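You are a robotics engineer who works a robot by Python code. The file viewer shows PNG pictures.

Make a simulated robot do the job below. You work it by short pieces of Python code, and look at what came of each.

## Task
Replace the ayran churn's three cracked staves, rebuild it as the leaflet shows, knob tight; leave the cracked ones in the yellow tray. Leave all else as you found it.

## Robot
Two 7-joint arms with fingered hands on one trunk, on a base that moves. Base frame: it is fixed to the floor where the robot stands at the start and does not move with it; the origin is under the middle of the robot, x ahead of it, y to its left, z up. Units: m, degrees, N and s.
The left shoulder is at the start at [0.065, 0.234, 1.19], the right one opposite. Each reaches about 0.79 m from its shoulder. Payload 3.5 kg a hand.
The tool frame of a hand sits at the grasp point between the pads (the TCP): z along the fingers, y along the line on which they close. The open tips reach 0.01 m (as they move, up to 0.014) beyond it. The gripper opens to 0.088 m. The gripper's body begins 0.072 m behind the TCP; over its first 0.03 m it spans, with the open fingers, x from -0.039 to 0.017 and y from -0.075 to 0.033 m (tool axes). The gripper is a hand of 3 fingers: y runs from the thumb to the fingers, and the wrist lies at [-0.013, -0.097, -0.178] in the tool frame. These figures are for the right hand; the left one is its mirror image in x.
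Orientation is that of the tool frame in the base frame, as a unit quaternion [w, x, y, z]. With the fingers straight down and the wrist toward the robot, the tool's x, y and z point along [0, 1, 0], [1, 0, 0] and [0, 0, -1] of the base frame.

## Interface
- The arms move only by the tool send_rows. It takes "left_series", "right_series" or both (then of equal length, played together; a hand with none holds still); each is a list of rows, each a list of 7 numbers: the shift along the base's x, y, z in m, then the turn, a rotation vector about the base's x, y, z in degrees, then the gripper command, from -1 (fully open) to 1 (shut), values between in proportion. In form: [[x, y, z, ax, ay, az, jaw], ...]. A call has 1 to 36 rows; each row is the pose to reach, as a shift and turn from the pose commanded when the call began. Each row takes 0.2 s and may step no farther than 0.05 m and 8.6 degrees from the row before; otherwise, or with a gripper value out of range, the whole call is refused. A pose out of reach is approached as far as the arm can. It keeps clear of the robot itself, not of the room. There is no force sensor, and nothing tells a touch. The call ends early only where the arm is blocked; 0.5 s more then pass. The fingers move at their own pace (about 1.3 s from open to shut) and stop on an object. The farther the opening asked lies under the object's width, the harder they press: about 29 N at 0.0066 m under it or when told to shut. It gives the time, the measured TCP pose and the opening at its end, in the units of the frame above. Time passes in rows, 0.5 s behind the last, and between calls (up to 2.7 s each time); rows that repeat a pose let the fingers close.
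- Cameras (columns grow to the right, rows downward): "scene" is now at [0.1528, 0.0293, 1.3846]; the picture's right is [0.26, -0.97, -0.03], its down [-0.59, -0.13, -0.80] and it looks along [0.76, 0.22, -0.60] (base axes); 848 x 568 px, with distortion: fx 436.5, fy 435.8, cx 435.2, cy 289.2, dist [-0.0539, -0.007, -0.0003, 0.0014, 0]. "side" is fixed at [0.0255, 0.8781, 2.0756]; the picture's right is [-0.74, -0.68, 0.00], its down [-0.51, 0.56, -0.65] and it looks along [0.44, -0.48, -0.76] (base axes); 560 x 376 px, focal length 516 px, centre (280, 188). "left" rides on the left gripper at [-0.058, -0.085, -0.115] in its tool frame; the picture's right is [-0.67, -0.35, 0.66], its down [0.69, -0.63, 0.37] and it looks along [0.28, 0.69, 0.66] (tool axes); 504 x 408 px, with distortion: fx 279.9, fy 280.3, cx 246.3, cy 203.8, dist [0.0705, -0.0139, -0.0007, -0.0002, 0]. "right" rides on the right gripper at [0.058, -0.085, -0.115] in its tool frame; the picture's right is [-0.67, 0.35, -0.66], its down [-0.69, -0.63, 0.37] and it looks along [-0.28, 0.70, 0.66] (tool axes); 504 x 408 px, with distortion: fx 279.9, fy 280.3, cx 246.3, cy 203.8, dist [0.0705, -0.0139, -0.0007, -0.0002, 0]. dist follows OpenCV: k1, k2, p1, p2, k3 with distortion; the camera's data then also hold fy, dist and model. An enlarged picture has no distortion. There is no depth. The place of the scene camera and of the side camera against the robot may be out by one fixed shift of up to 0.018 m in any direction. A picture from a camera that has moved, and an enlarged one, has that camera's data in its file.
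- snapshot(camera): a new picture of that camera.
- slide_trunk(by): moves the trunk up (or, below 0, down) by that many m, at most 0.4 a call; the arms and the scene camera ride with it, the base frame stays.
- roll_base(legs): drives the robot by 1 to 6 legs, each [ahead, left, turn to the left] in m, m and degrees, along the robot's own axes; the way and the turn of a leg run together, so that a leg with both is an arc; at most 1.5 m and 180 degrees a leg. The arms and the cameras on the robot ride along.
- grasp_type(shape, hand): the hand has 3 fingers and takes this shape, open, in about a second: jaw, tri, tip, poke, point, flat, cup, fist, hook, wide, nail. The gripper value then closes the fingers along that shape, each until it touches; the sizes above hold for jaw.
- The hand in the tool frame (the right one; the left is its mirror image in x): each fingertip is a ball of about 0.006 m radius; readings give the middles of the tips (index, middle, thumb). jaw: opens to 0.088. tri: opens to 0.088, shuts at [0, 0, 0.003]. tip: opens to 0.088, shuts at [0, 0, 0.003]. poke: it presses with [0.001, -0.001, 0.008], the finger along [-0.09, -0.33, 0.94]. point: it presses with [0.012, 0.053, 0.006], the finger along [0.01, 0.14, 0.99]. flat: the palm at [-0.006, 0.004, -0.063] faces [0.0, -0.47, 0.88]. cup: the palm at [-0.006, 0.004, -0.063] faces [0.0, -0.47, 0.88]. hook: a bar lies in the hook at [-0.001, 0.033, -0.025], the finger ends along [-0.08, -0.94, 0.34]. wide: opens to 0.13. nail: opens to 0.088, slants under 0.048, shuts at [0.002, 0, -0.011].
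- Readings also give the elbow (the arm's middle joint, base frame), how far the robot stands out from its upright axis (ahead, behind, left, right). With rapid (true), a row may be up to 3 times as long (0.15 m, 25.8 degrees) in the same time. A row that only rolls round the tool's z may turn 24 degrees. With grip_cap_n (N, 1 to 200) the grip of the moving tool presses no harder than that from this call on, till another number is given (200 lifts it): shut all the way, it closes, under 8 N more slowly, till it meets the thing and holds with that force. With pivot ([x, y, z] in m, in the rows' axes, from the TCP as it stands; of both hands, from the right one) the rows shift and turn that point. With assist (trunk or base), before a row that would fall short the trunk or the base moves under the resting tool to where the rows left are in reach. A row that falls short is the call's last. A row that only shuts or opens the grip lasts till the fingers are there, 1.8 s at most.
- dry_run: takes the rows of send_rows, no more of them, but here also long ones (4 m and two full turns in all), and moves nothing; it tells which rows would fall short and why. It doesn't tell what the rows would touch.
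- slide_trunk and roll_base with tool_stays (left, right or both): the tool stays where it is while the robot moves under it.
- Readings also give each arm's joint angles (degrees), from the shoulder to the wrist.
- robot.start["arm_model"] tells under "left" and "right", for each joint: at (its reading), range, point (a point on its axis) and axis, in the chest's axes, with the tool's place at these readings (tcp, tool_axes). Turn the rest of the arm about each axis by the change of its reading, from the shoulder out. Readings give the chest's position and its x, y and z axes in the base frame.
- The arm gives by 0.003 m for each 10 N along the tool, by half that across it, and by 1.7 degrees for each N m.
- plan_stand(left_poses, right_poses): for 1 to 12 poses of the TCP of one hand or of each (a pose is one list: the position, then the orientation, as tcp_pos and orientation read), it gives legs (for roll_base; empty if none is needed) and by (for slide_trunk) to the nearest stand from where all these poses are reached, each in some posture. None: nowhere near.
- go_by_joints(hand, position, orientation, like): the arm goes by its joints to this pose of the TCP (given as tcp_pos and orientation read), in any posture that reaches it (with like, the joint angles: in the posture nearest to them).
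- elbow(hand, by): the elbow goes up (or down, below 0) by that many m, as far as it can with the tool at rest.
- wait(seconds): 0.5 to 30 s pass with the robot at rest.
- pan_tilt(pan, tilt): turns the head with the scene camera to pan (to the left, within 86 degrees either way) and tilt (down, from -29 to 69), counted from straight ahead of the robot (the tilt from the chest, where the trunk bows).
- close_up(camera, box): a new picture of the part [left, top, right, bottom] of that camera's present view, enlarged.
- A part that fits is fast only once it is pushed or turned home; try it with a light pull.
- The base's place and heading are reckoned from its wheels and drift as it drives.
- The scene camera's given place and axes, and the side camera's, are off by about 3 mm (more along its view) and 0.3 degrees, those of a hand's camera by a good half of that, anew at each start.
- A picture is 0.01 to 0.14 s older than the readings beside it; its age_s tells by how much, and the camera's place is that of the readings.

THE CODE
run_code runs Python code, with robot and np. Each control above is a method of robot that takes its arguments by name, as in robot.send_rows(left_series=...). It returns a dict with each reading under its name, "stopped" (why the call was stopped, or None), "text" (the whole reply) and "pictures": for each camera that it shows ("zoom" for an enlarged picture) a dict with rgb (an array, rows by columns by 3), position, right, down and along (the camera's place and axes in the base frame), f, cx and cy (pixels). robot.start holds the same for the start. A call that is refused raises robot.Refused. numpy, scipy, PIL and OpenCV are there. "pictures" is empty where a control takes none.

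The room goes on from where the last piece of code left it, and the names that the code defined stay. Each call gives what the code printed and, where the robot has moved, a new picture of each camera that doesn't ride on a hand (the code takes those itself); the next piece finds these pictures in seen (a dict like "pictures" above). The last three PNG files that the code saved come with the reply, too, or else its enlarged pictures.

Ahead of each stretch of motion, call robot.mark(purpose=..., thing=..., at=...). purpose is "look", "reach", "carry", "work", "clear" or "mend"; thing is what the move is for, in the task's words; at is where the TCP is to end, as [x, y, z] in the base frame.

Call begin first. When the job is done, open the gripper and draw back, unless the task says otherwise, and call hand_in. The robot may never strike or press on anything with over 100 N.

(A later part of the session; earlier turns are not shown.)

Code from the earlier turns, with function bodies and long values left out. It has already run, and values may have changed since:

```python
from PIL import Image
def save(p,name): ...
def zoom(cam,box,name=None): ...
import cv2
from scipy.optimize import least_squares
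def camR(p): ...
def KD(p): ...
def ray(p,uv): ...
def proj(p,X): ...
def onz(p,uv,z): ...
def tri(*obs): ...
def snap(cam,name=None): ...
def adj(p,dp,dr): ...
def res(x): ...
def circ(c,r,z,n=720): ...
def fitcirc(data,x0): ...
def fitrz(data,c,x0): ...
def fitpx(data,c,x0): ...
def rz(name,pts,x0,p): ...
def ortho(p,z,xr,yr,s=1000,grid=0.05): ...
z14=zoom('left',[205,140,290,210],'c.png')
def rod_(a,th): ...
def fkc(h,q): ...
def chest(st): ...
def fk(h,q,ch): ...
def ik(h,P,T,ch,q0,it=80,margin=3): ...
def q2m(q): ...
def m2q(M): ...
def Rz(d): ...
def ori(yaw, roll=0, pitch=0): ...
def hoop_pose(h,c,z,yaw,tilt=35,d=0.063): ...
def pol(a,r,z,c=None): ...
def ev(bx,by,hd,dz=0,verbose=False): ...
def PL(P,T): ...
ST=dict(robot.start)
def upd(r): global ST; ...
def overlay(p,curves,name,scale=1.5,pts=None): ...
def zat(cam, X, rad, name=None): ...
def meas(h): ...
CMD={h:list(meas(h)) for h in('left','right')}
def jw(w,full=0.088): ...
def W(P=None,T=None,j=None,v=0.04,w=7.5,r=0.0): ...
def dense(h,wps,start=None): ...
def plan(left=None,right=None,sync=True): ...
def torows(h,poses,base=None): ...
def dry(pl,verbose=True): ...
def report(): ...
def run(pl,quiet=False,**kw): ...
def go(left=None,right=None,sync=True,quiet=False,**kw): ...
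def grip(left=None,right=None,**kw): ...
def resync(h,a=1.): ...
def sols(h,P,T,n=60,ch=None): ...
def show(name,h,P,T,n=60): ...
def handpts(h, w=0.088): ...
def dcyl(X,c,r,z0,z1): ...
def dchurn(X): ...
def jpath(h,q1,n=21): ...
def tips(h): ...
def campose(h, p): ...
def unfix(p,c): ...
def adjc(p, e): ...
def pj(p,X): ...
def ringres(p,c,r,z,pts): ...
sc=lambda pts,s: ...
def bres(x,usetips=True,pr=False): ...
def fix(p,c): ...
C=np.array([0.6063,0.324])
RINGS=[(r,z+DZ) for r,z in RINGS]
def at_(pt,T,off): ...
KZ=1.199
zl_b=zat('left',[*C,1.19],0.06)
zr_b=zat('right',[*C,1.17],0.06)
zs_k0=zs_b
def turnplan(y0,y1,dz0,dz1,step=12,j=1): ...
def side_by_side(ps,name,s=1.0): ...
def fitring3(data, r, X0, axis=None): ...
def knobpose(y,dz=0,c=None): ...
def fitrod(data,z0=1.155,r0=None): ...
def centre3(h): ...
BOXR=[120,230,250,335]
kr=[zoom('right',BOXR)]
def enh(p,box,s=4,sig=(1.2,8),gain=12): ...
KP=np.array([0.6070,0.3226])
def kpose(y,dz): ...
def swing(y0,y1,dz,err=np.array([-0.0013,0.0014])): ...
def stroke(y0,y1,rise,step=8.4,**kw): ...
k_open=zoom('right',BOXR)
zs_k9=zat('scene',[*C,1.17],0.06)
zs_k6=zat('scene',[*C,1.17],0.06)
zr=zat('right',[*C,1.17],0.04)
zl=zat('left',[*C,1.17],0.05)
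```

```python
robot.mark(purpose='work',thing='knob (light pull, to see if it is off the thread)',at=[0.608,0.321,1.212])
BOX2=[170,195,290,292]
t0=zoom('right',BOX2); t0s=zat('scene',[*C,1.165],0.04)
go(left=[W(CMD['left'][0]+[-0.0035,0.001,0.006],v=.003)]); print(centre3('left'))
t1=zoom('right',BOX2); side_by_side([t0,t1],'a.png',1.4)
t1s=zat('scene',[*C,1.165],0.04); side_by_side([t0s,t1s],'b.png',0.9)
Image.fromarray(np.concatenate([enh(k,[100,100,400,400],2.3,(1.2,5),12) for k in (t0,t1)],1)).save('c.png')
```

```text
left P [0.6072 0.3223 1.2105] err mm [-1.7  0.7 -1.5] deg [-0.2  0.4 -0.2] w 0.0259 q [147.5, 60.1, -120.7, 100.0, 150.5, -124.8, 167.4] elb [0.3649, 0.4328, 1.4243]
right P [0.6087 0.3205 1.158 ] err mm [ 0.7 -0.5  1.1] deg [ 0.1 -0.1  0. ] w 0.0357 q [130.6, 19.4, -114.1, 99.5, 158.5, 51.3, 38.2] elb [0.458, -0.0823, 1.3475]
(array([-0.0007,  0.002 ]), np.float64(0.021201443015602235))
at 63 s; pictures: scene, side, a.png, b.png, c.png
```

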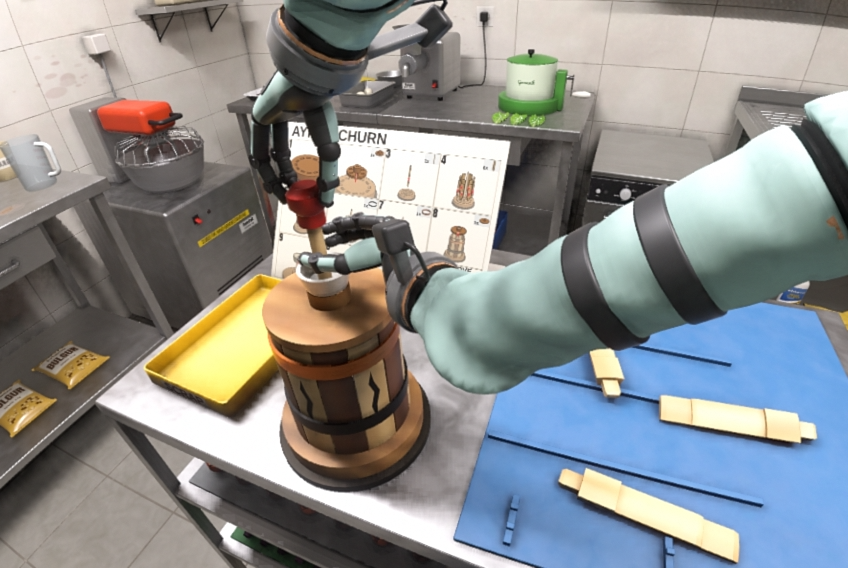

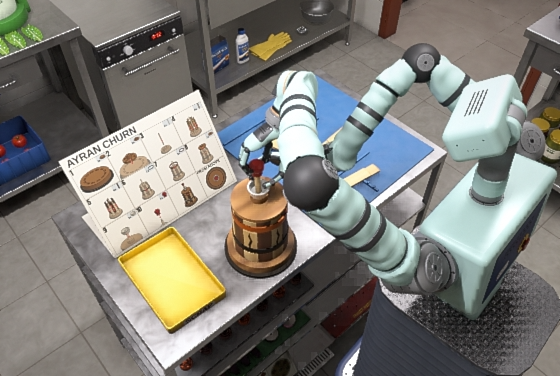

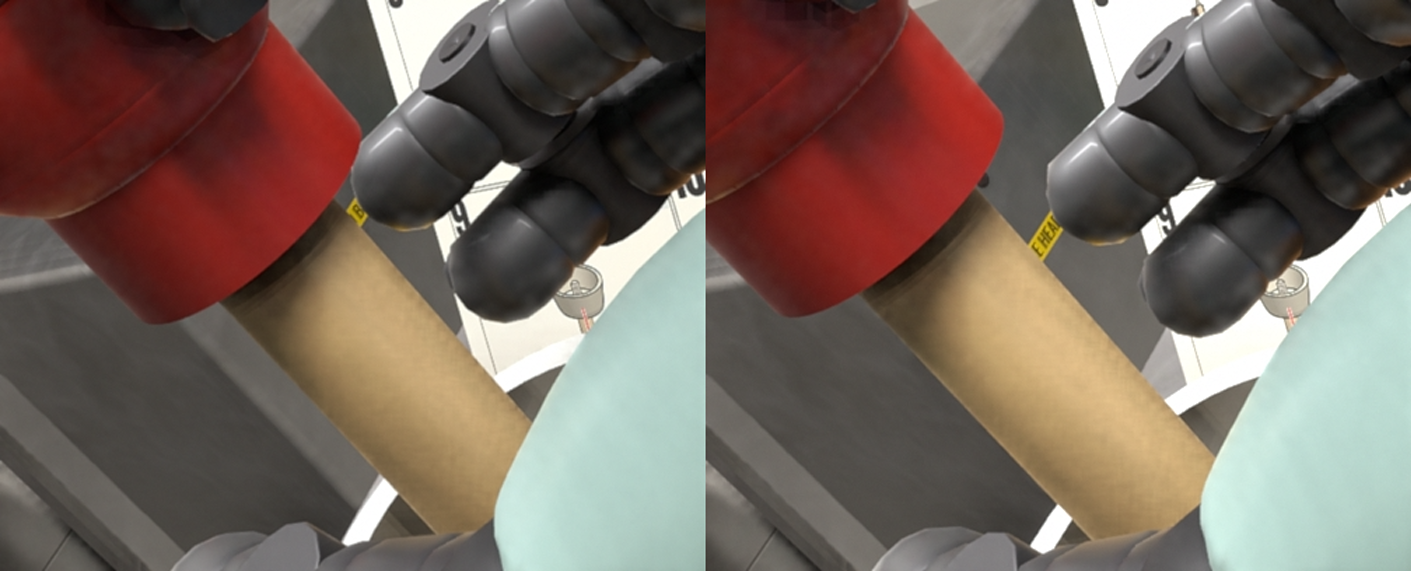

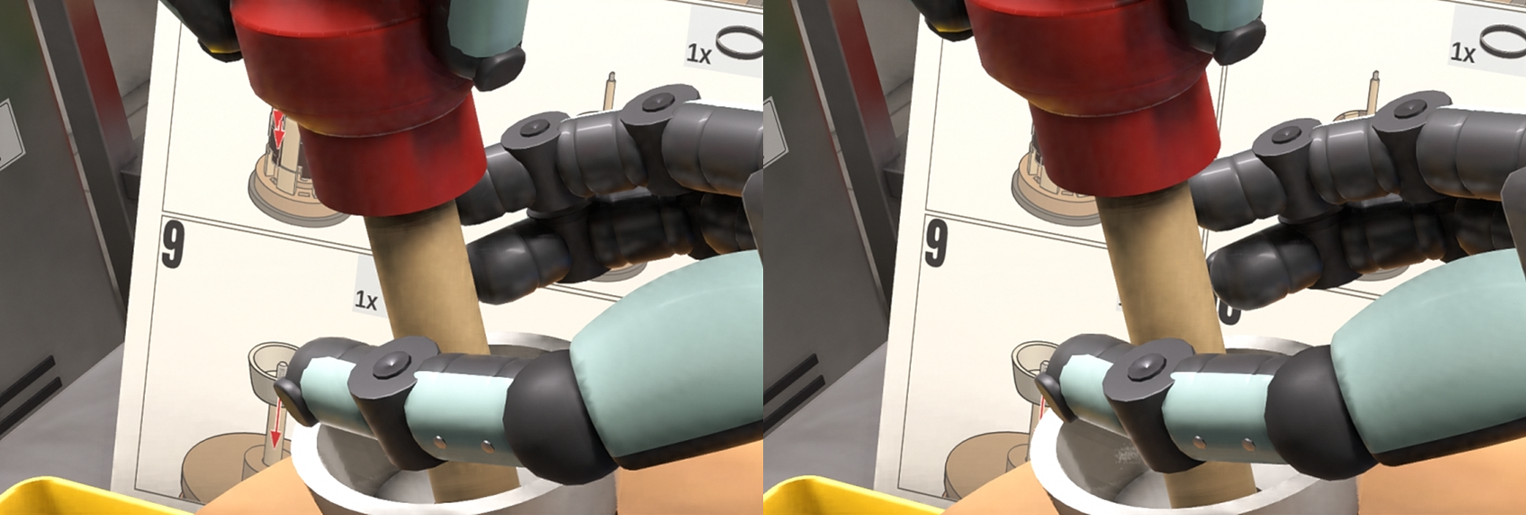

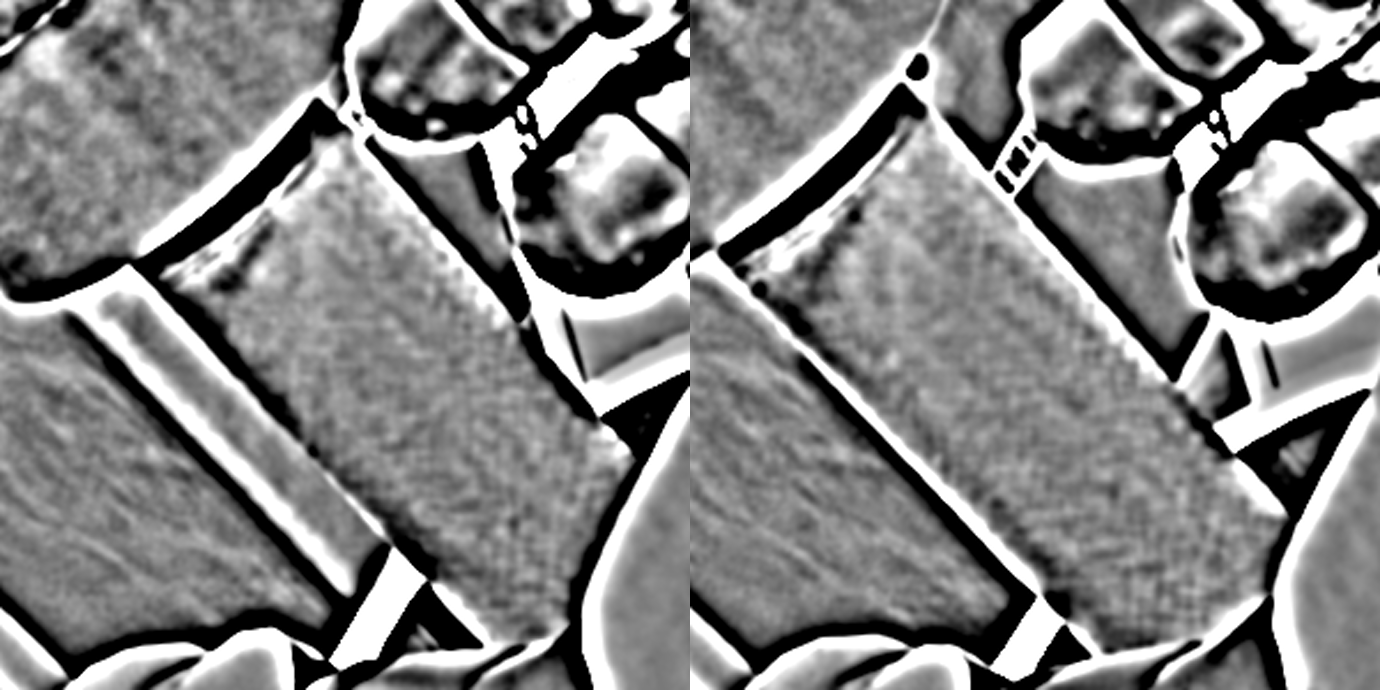

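```python
robot.mark(purpose='work',thing='knob (unscrew)',at=[0.607,0.323,1.204])
go(left=[W(CMD['left'][0]+[-0.0005,0.0,-0.0075],v=.004)],quiet=True)
def swing(y0,y1,dz,k,err=np.array([-0.0013,0.0014])):
    j=jw(0.049); grip(left=j,quiet=True)
    P=np.r_[np.array(k)-(ori(y1)@[0.001,0,0])[:2]-err,KZ+0.003+dz]; n=int(np.ceil(abs(y1-y0)/18))
    run({'left':[(P,ori(y0),j)]+[(P,ori(y0+(y1-y0)*(i+1)/n),j) for i in range(n)]})
swing(75,-60,0.003,[0.6075,0.323])
zs_k6=zat('scene',[*C,1.17],0.06); overlay(zs_k6,[circ(C,r,z,300) for r,z in RINGS],'a.png',1.4,tips('right'))
zr=zat('right',[*C,1.17],0.05); overlay(zr,[circ(C,r,z,300) for r,z in RINGS],'b.png',2,tips('right'))
zl=zat('left',[*C,1.17],0.05); overlay(zl,[circ(C,r,z,300) for r,z in RINGS],'c.png',2,tips('right'))
```

```text
left P [0.6066 0.3221 1.204 ] err mm [-1.3  1.  -1. ] deg [-0.1 -0.3 -0.1] w 0.0492 q [105.4, 87.7, -71.8, 100.7, 149.9, -83.4, 3.0] elb [0.3374, 0.5636, 1.2974]
right P [0.6083 0.3206 1.158 ] err mm [ 0.3 -0.4  1.1] deg [ 0.1 -0.1  0. ] w 0.0357 q [130.6, 19.6, -114.1, 99.7, 158.4, 51.5, 38.2] elb [0.458, -0.0823, 1.3475]
at 67 s; pictures: scene, side, a.png, b.png, c.png
```

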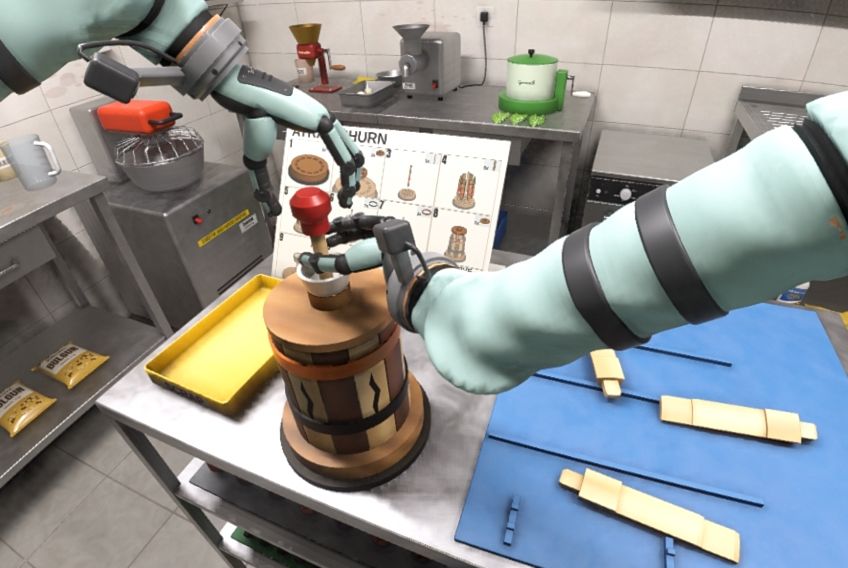

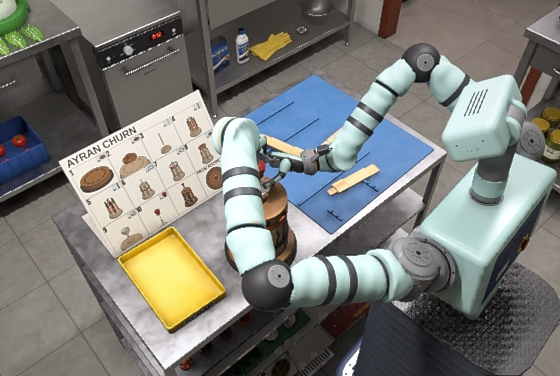

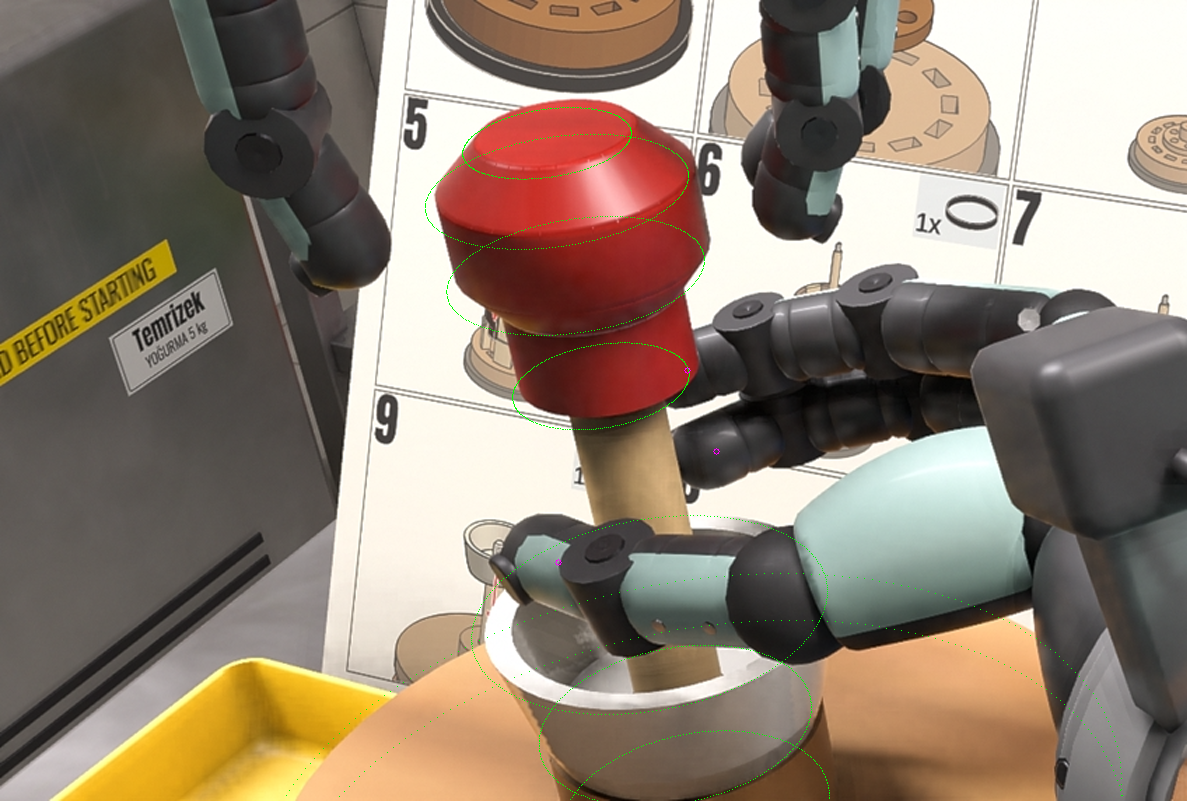

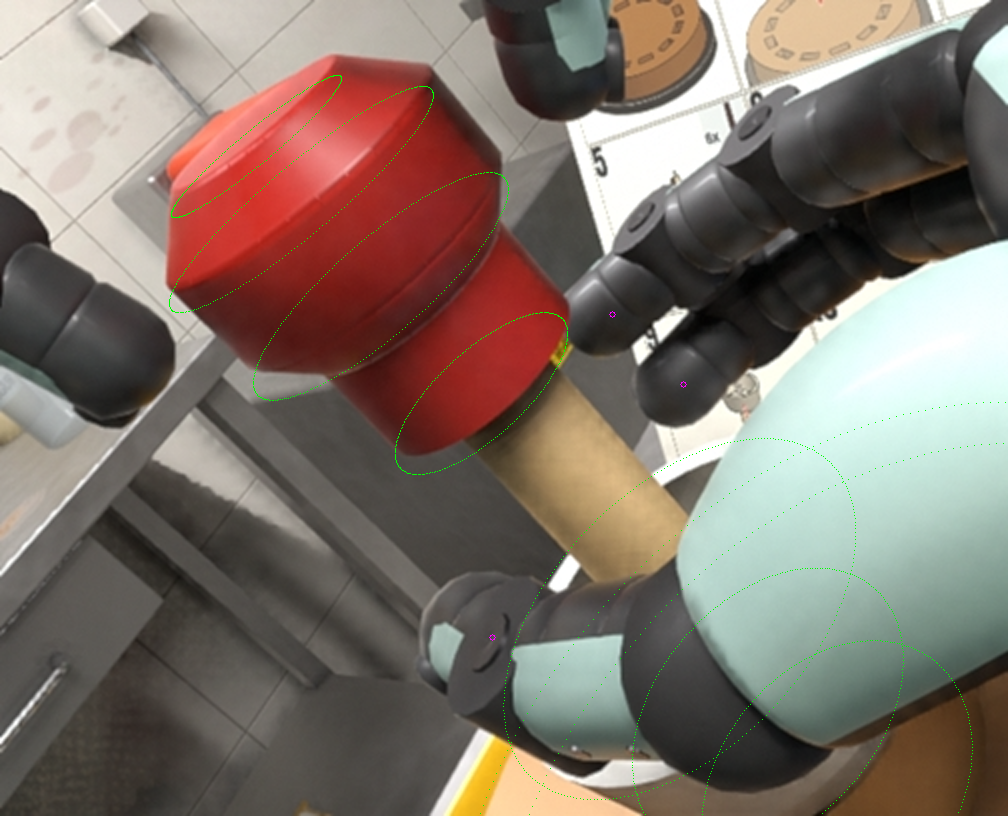

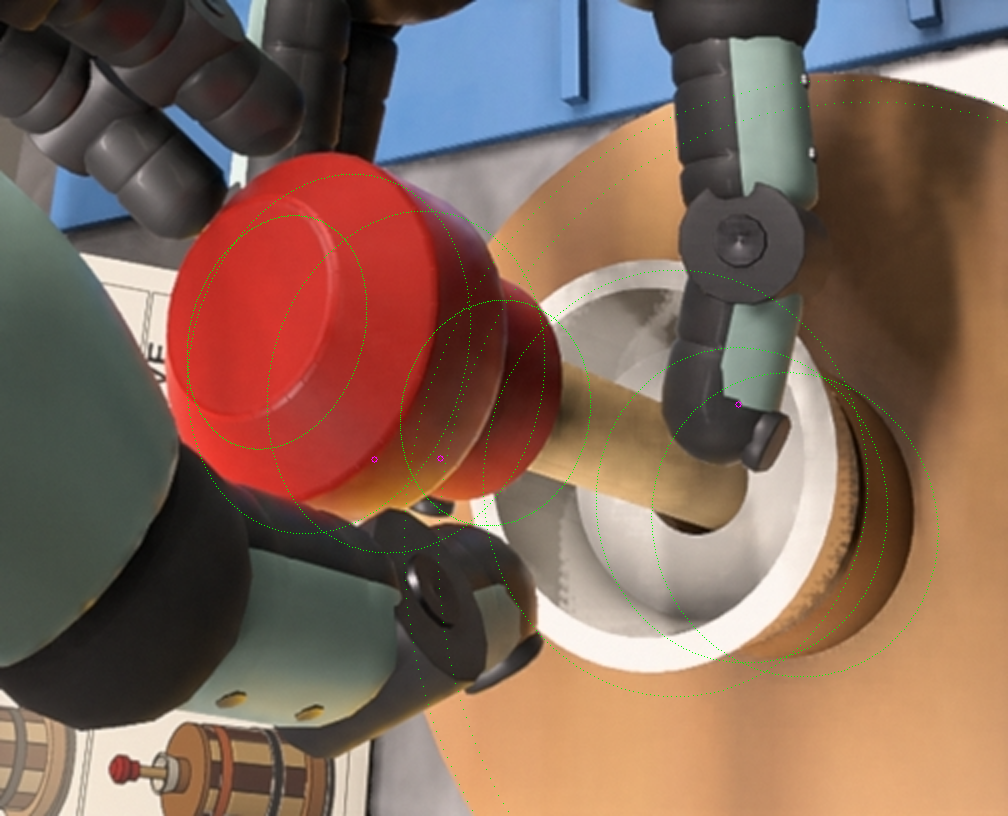

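```python
from scipy.ndimage import map_coordinates, gaussian_filter
def chan(p,kind):
    im=np.asarray(p['rgb']).astype('float32')+8
    if kind=='red': g=np.clip((im[...,0]/im[...,1]-1.3)/1.5,0,1)*255
    elif kind=='white': g=im.min(2)
    else: g=im.mean(2)
    return gaussian_filter(g,0.7)
def edgepts(p,c,r,z,kind,front=False,w=10,thr=8,n=90,sign=-1,g=None):
    X=circ(c,r,z,n+1)[:-1]; nrm=np.c_[(X[:,:2]-c[:2])/r,np.zeros(n)]
    uv=pj(p,X); tv=np.roll(uv,-1,0)-np.roll(uv,1,0); nv=np.c_[tv[:,1],-tv[:,0]]; nv/=np.linalg.norm(nv,axis=1)[:,None]
    if ((uv-uv.mean(0))*nv).sum()<0: nv=-nv
    g=chan(p,kind) if g is None else g; s=np.arange(-w,w+.01,.5); out=[]
    for i in range(n):
        v=p['position']-X[i]; v/=np.linalg.norm(v)
        if front and nrm[i]@v<0.1: continue
        q=uv[i]+s[:,None]*nv[i]
        if q.min()<1 or q[:,0].max()>g.shape[1]-2 or q[:,1].max()>g.shape[0]-2: continue
        a=map_coordinates(g,[q[:,1],q[:,0]],order=1); d=np.gradient(a,.5); d=d*sign if sign else np.abs(d); k=d.argmax()
        if d[k]<thr or k<2 or k>len(s)-3: continue
        ww=np.clip(d[k-2:k+3],0,None); out.append(uv[i]+nv[i]*(s[k-2:k+3]@ww/ww.sum()))
    return np.array(out).reshape(-1,2)
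def autoring(ps,r,X0,kind,front=False,ws=(16,8,4),**kw):
    X=np.array(X0,float)
    for w in ws:
        data=[(p,edgepts(p,X[:2],r,X[2],kind,front,w,**kw)) for p in ps]; data=[d for d in data if len(d[1])>3]
        f=lambda x:np.concatenate([ringres(p,x[:2],r,x[2],pts)*np.linalg.norm(p['position']-X)/p['f']*1000 for p,pts in data])
        s=least_squares(f,X,loss='cauchy',f_scale=0.4,x_scale=.001); X=s.x
    return X,[len(d[1]) for d in data],round(float(np.median(np.abs(s.fun))),2)
def knobheight(ps,k0=None,pr=True):
    a=autoring(ps,0.0124,k0 if k0 is not None else np.r_[C+[.001,-.001],1.1755],'red',True); b=autoring(ps,0.0269,np.r_[C+[.001,-.001],1.1343],'white')
    if pr: print('neck',a,'cup',b,'height mm',round((a[0][2]-b[0][2])*1000,2))
    return a[0],b[0]
knobheight([zs_k6,zr,zl]); knobheight([zs_k0,zr_b,zl_b],np.r_[C,1.1743])
```

```text
neck (array([0.6061, 0.3214, 1.1768]), [38, 39, 9], 0.14) cup (array([0.6068, 0.322 , 1.1351]), [38, 28, 43], 0.21) height mm 41.7
neck (array([0.6071, 0.3232, 1.1754]), [19, 39, 37], 0.17) cup (array([0.6078, 0.3227, 1.1348]), [14, 16, 60], 0.14) height mm 40.66
at 67 s; pictures: none, as the robot has not moved
```

```python
go(right=[W(CMD['right'][0]+[-0.0012,-0.0015,-0.001],j=jw(0.024),v=.004)],quiet=True)
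grip(right=1,grip_cap_n=10); print(ST['right_fingertips'])
def rodoff(p):
    # sideways place of the rod in the BOXR picture (px), from the neck's ring
    X,n,e=autoring([p],0.0124,np.r_[C+[.001,-.001],1.177],'red',True,ws=(30,12,5)); return X
k0=zoom('right',BOXR)
def stroke(y0,y1,rise,step=8.4,cap=15):
    n=int(np.ceil(abs(y1-y0)/step))
    grip(left=1,quiet=True,grip_cap_n=cap); c,rad=centre3('left'); print('grip',c,rad,ST['left_width'],'right',ST['right_width'])
    if np.abs(c).max()>0.006 or ST['right_width']<0.005: raise RuntimeError('bad grip')
    c=np.r_[c*0.7,0]; pv=CMD['left'][0]+CMD['left'][1]@c; out=[]
    for i in range(n):
        T=ori(y0+(y1-y0)*(i+1)/n); out.append((pv-T@c+[0,0,rise*(i+1)/n],T,1))
    run({'left':out}); print('end',centre3('left'),ST['right_fingertips'])
stroke(-60,78,0.001)
k1=zoom('right',BOXR); side_by_side([kr[0],k0,k1],'a.png',1.0)
```

```text
left P [0.6068 0.3222 1.2038] err mm [-1.1  1.1 -1.2] deg [-0.1 -0.1  0. ] w 0.0492 q [105.4, 87.7, -71.9, 100.7, 149.8, -83.4, 3.1] elb [0.3374, 0.5636, 1.2974]
right P [0.6057 0.319  1.1573] err mm [-1.1 -0.5  1.4] deg [ 0.1 -0.1  0. ] w 0.0103 q [130.7, 19.8, -114.1, 100.3, 158.2, 51.9, 38.0] elb [0.4549, -0.0824, 1.3481]
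[[0.0055, 0.0101, 0.0029], [-0.0105, 0.0111, 0.003], [-0.0001, -0.0111, 0.0014]]
grip [-0.0004 -0.0008] 0.02213595102400095 0.0306 right 0.0094
left P [0.6069 0.3215 1.2055] err mm [-0.3 -0.5 -0.5] deg [-0.1  0.6 -0.4] w 0.0277 q [146.7, 59.5, -120.9, 100.0, 151.8, -125.5, 170.7] elb [0.3671, 0.4292, 1.4264]
right P [0.6062 0.3187 1.1571] err mm [-0.6 -0.8  1.2] deg [ 0.1 -0.   0. ] w 0.0095 q [130.5, 19.5, -114.2, 100.0, 158.2, 51.8, 38.0] elb [0.456, -0.0792, 1.3472]
end (array([-0.0005, -0.0008]), np.float64(0.0208388494977853)) [[0.006, 0.01, 0.0039], [-0.0091, 0.0111, 0.0022], [0.001, -0.0109, 0.0022]]
at 74 s; pictures: scene, side, a.png
```

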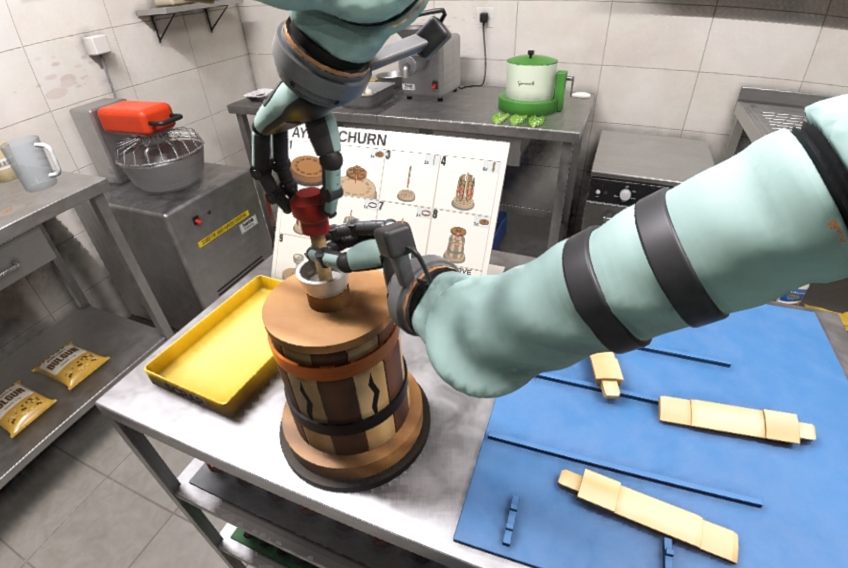

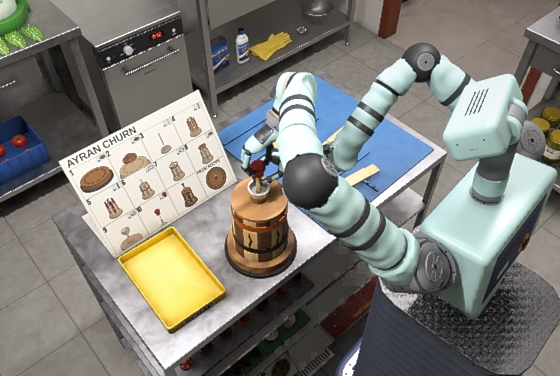

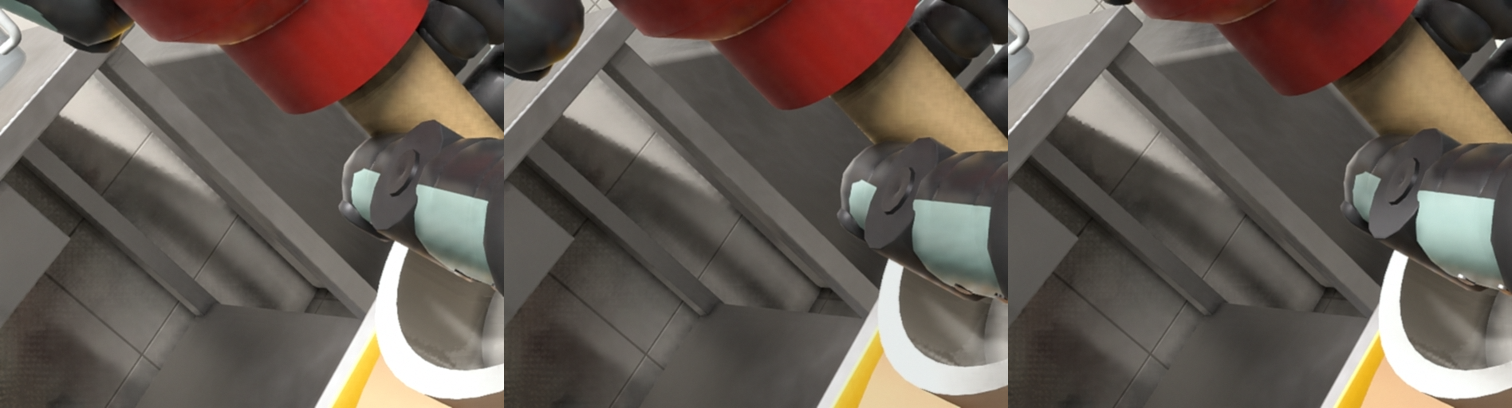

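```python
def cycle(dz,rise=0.003):
    k=meas('right')[0][:2]+[0.0003,0.0028]
    swing(78,-60,dz,k); a=zoom('right',BOXR); stroke(-60,78,rise); return a,zoom('right',BOXR)
k2,k3=cycle(0.0035); side_by_side([k1,k2,k3],'a.png',1.0)
```

```text
left P [0.605  0.3203 1.2051] err mm [-1.9  0.7 -0.4] deg [-0.1 -0.5 -0.5] w 0.0487 q [103.7, 87.4, -69.6, 101.0, 149.3, -83.8, 3.6] elb [0.3425, 0.5626, 1.2989]
right P [0.6055 0.3188 1.1575] err mm [-1.3 -0.7  1.6] deg [ 0.1 -0.1  0. ] w 0.0095 q [130.5, 19.7, -114.2, 100.2, 158.1, 52.0, 38.0] elb [0.4584, -0.0818, 1.3467]
grip [ 0.0017 -0.0012] 0.02237578664885275 0.0298 right 0.0095
left P [0.6088 0.3219 1.2065] err mm [-0.   0.4 -2. ] deg [-0.4  0.4 -0.2] w 0.0278 q [147.0, 59.0, -121.6, 99.3, 151.7, -124.7, 170.1] elb [0.3684, 0.4246, 1.4244]
right P [0.6071 0.3194 1.1571] err mm [ 0.3 -0.1  1.2] deg [ 0.1 -0.2  0.1] w 0.009 q [130.4, 19.4, -114.2, 99.9, 158.2, 51.8, 38.0] elb [0.4578, -0.0836, 1.3488]
end (array([ 0.0021, -0.0006]), np.float64(0.021925419396466188)) [[0.0045, 0.0099, 0.0031], [-0.0091, 0.0111, 0.0022], [0.001, -0.0109, 0.0022]]
at 83 s; pictures: scene, side, a.png
```

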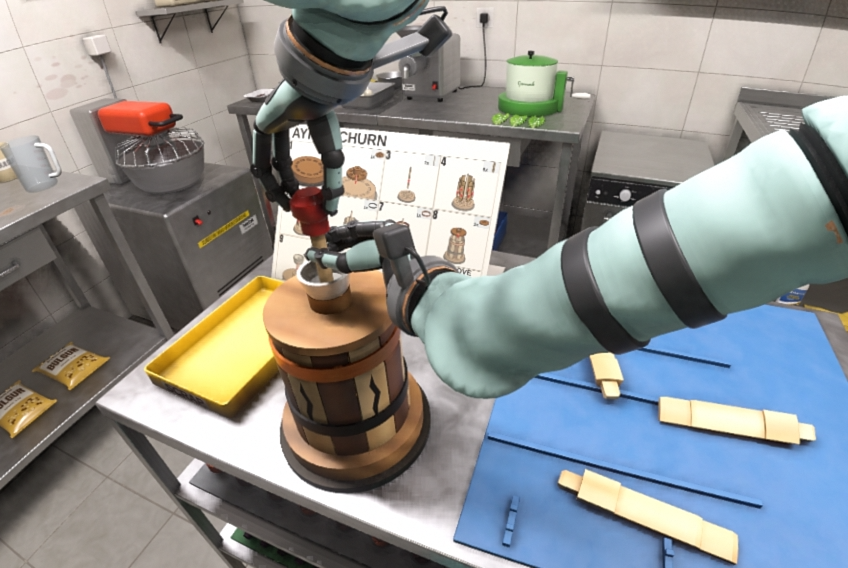

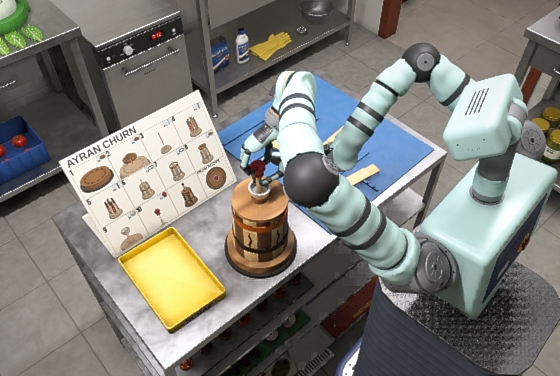

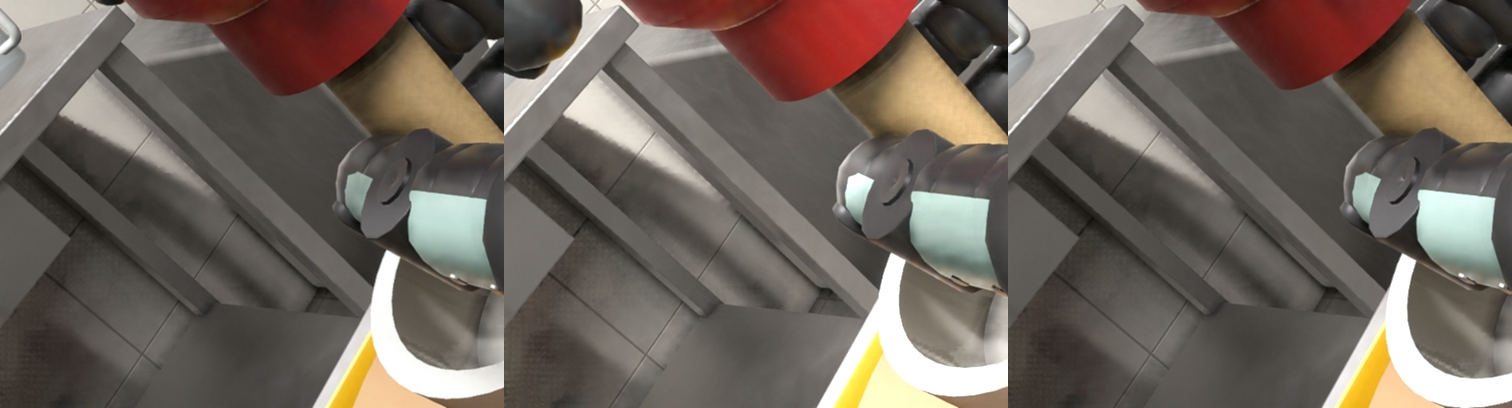

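```python
robot.mark(purpose='work',thing='knob (lift it off the stud)',at=[0.608,0.322,1.215])
go(left=[W(CMD['left'][0]+[0,0,0.007],v=.0035)]); print(centre3('left'),ST['right_fingertips'])
k4=zoom('right',BOXR); t1=zoom('right',BOX2); side_by_side([k3,k4,t1],'a.png',1.0)
```

```text
left P [0.6086 0.32   1.212 ] err mm [-0.2 -1.5 -3.5] deg [-0.3  0.4 -0.4] w 0.0277 q [147.5, 58.7, -121.7, 98.5, 152.4, -125.3, 169.5] elb [0.3636, 0.4274, 1.428]
right P [0.6056 0.3202 1.1578] err mm [-1.2  0.7  1.9] deg [ 0.2 -0.1  0. ] w 0.0093 q [130.5, 19.4, -114.1, 99.9, 158.2, 51.8, 38.0] elb [0.4576, -0.0822, 1.3478]
(array([ 0.0021, -0.0006]), np.float64(0.021925419396466188)) [[0.005, 0.0092, 0.0032], [-0.0091, 0.0111, 0.0022], [0.002, -0.0109, 0.0022]]
at 84 s; pictures: scene, side, a.png
```

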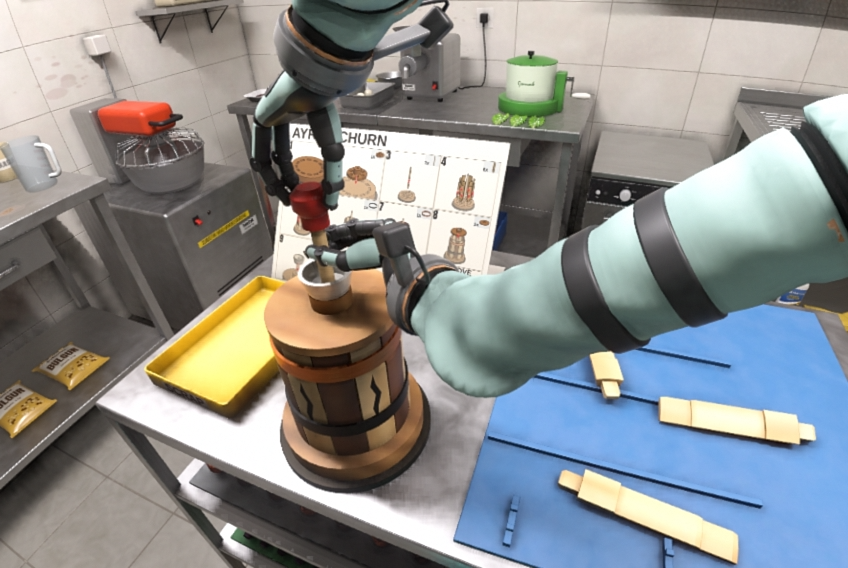

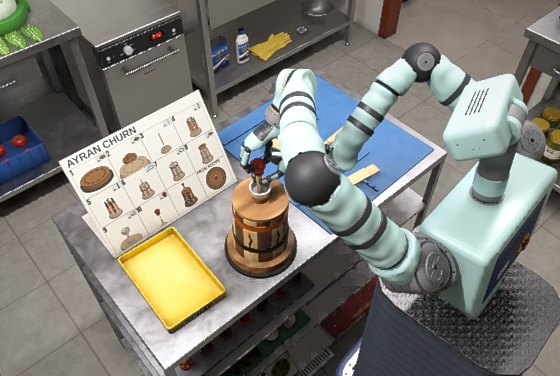

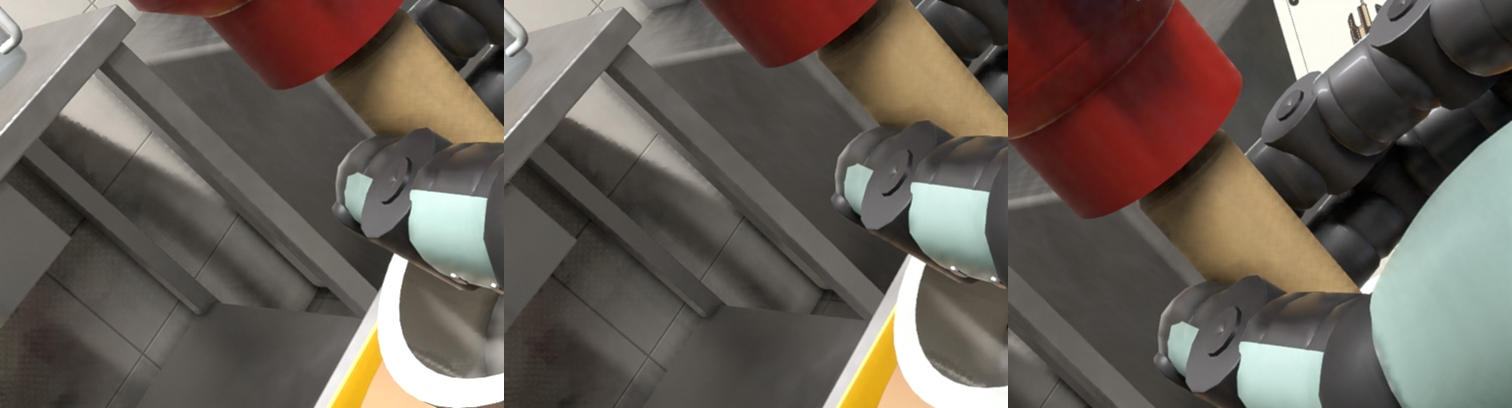

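```python
p=snap('scene'); 
za=zoom('scene',[380,140,500,220],'a.png')
zb=zoom('side',[105,195,195,255],'b.png')
Image.fromarray(cv2.resize(np.asarray(z14['rgb']).astype('uint8')[170:310,270:420],None,fx=6,fy=6,interpolation=cv2.INTER_CUBIC)).save('c.png')
```

```text
at 84 s; pictures: a.png, b.png, c.png
```

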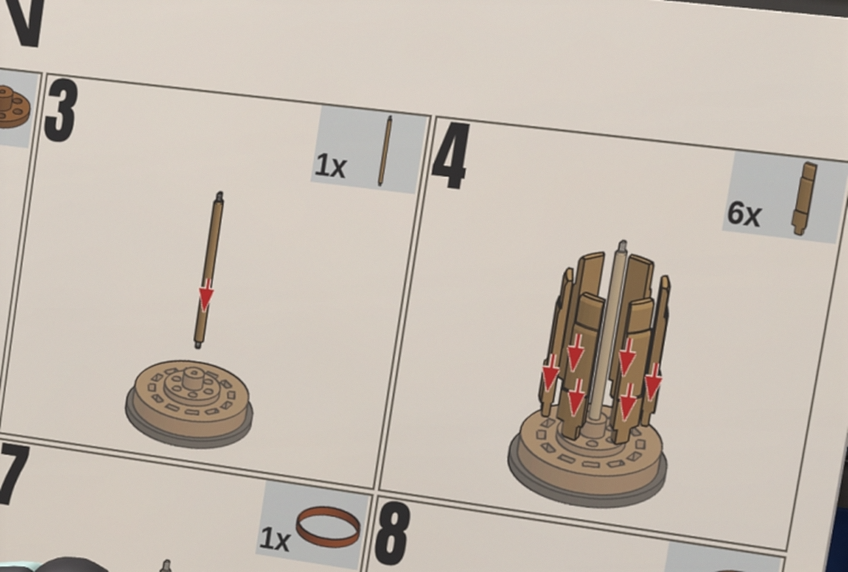

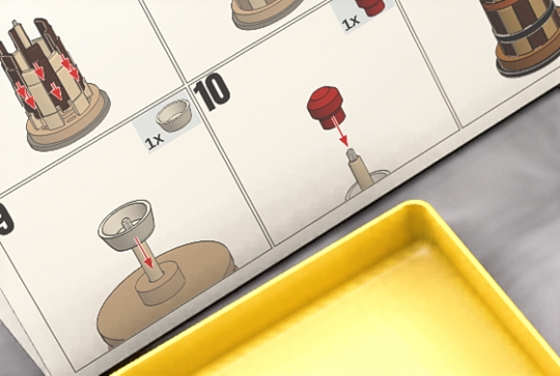

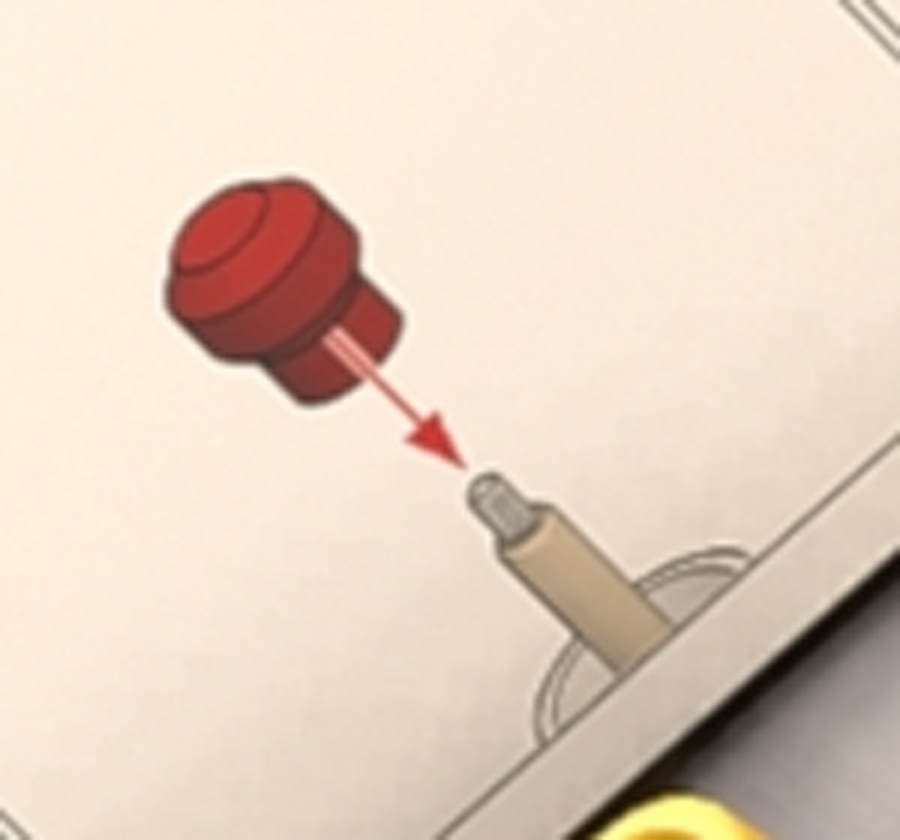

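```python
robot.mark(purpose='work',thing='knob (unscrew)',at=[0.607,0.322,1.205])
go(left=[W(CMD['left'][0]+[0,0,-0.009],v=.005)],right=[W(j=jw(0.026))],quiet=True)
swing(78,-60,0.0035,[0.6068,0.3222])
def three(X=None,rad=0.05):
    X=np.r_[C,1.165] if X is None else X
    return [zat('scene',X,rad*1.2),zat('right',X,rad),zat('left',X,rad)]
ps=three(); kh,cu=knobheight(ps,np.r_[C+[0,-.002],1.177])
t1=zoom('right',BOX2); side_by_side([t1,ps[1]],'a.png',1.4)
```

```text
left P [0.606  0.3209 1.2037] err mm [-1.2  0.6 -1.8] deg [ 0.1 -0.2 -0.3] w 0.0496 q [104.8, 87.4, -71.3, 100.9, 149.5, -83.3, 3.2] elb [0.3395, 0.5607, 1.3004]
right P [0.6056 0.3202 1.1565] err mm [-1.2  0.7  0.6] deg [ 0.1 -0.1  0. ] w 0.0248 q [130.4, 19.6, -114.2, 100.1, 158.1, 52.0, 38.0] elb [0.4579, -0.0833, 1.3476]
neck (array([0.6069, 0.3221, 1.1776]), [41, 39, 7], 0.13) cup (array([0.6074, 0.3212, 1.1348]), [11, 10, 55], 0.07) height mm 42.84
at 89 s; pictures: scene, side, a.png
```

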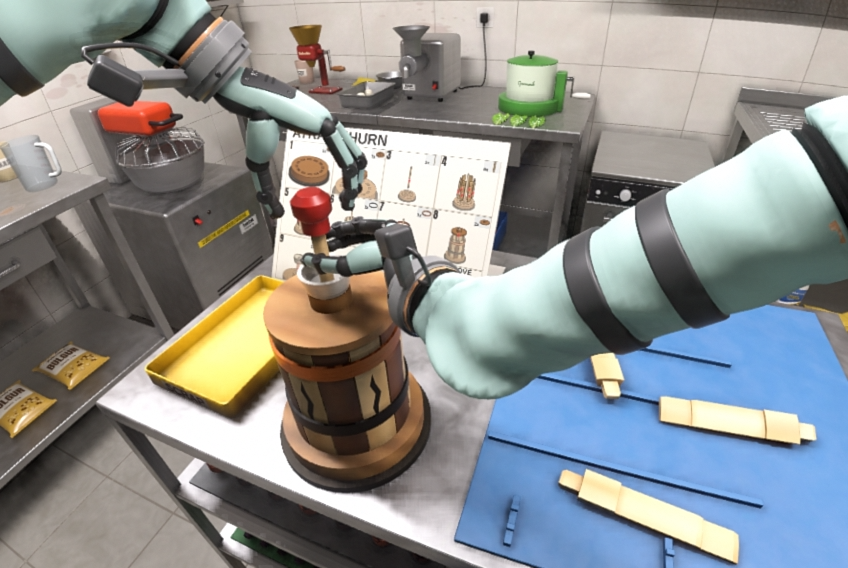

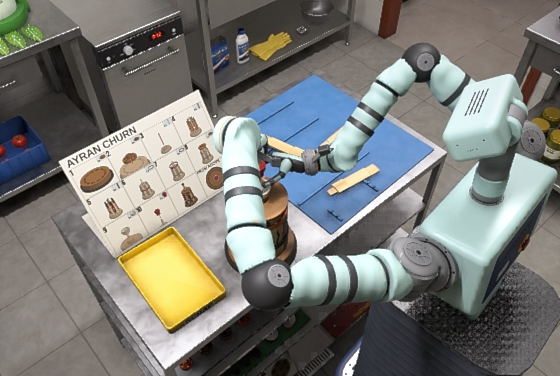

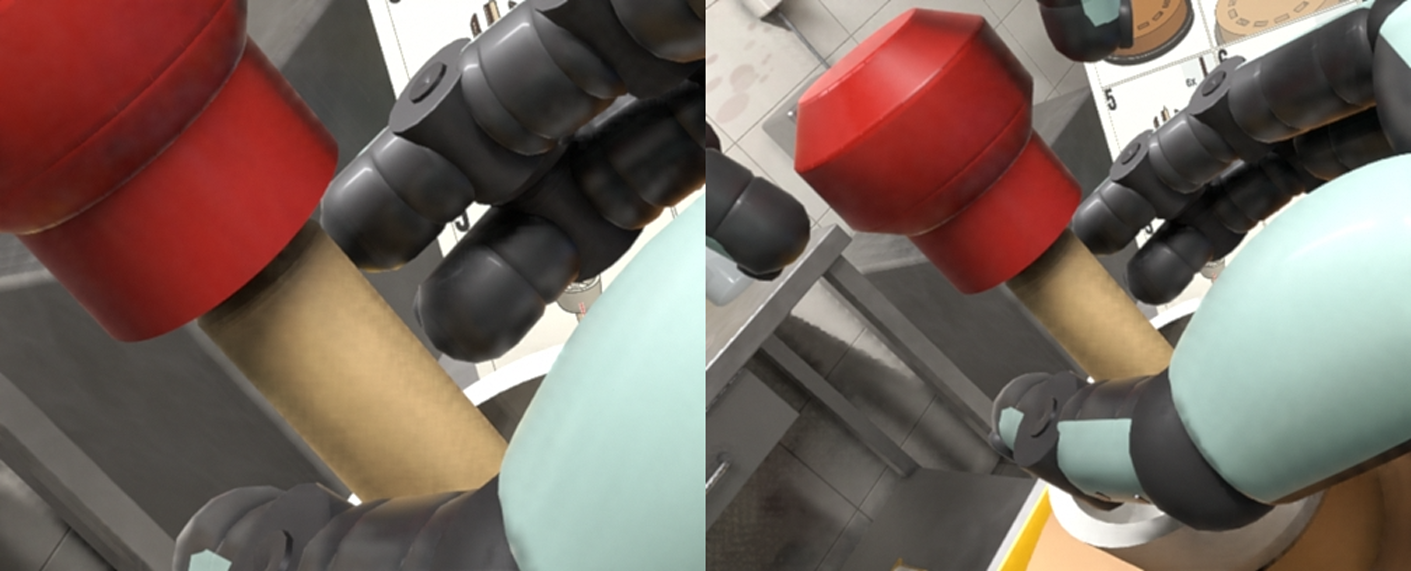

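```python
go(right=[W(CMD['right'][0]+[0.001,-0.0012,0],v=.004)],quiet=True)
grip(right=1,grip_cap_n=11,quiet=True)
BOX3=[185,225,265,290]
g=[zoom('right',BOX3)]
stroke(-60,78,0.002); g.append(zoom('right',BOX3))
def cycle(dz,rise=0.002):
    k=meas('right')[0][:2]+[0.0003,0.0028]
    swing(78,-60,dz,k); stroke(-60,78,rise); return zoom('right',BOX3)
g.append(cycle(0.0045)); side_by_side(g,'a.png',1.0)
```

```text
grip [ 0.0021 -0.002 ] 0.022255190450478045 0.029 right 0.009
left P [0.609  0.3227 1.2071] err mm [-0.5 -0.6 -0.4] deg [ 0.   0.2 -0.3] w 0.0267 q [147.2, 59.4, -121.5, 99.5, 151.5, -125.3, 170.2] elb [0.3668, 0.4277, 1.4232]
right P [0.6066 0.3192 1.1563] err mm [-1.2  0.9  0.4] deg [ 0.1 -0.2  0.1] w 0.0088 q [130.6, 19.8, -114.1, 100.2, 158.3, 51.7, 38.0] elb [0.4556, -0.0806, 1.3457]
end (array([ 0.0028, -0.0018]), np.float64(0.021604397310013873)) [[0.0046, 0.0108, 0.0038], [-0.0088, 0.0113, 0.0028], [-0.0004, -0.0106, 0.0018]]
left P [0.6074 0.3209 1.2055] err mm [ 0.1  0.8 -1. ] deg [ 0.2 -0.2 -0.6] w 0.0496 q [106.1, 87.6, -72.7, 100.7, 150.0, -83.3, 2.5] elb [0.3386, 0.5635, 1.3011]
right P [0.6069 0.319  1.1562] err mm [-0.9  0.7  0.3] deg [ 0.1 -0.1  0. ] w 0.0088 q [130.4, 19.9, -114.2, 100.3, 157.9, 51.9, 38.0] elb [0.459, -0.0836, 1.3471]
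grip [ 0.0006 -0.0003] 0.021508012604825516 0.0293 right 0.0086
left P [0.6076 0.3216 1.2061] err mm [-0.4  1.  -2.4] deg [-0.1  0.1 -0.1] w 0.0272 q [147.2, 58.9, -121.7, 99.6, 151.7, -124.7, 170.4] elb [0.3678, 0.4274, 1.4273]
right P [0.6066 0.3184 1.1567] err mm [-1.2  0.1  0.8] deg [ 0.1 -0.1  0. ] w 0.0087 q [130.2, 19.7, -114.2, 100.1, 157.8, 51.8, 38.0] elb [0.459, -0.0836, 1.3471]
end (array([-0.0001, -0.0005]), np.float64(0.02148597329535996)) [[0.0046, 0.0108, 0.0038], [-0.0087, 0.0101, 0.0036], [-0.0004, -0.0106, 0.0018]]
at 105 s; pictures: scene, side, a.png
```

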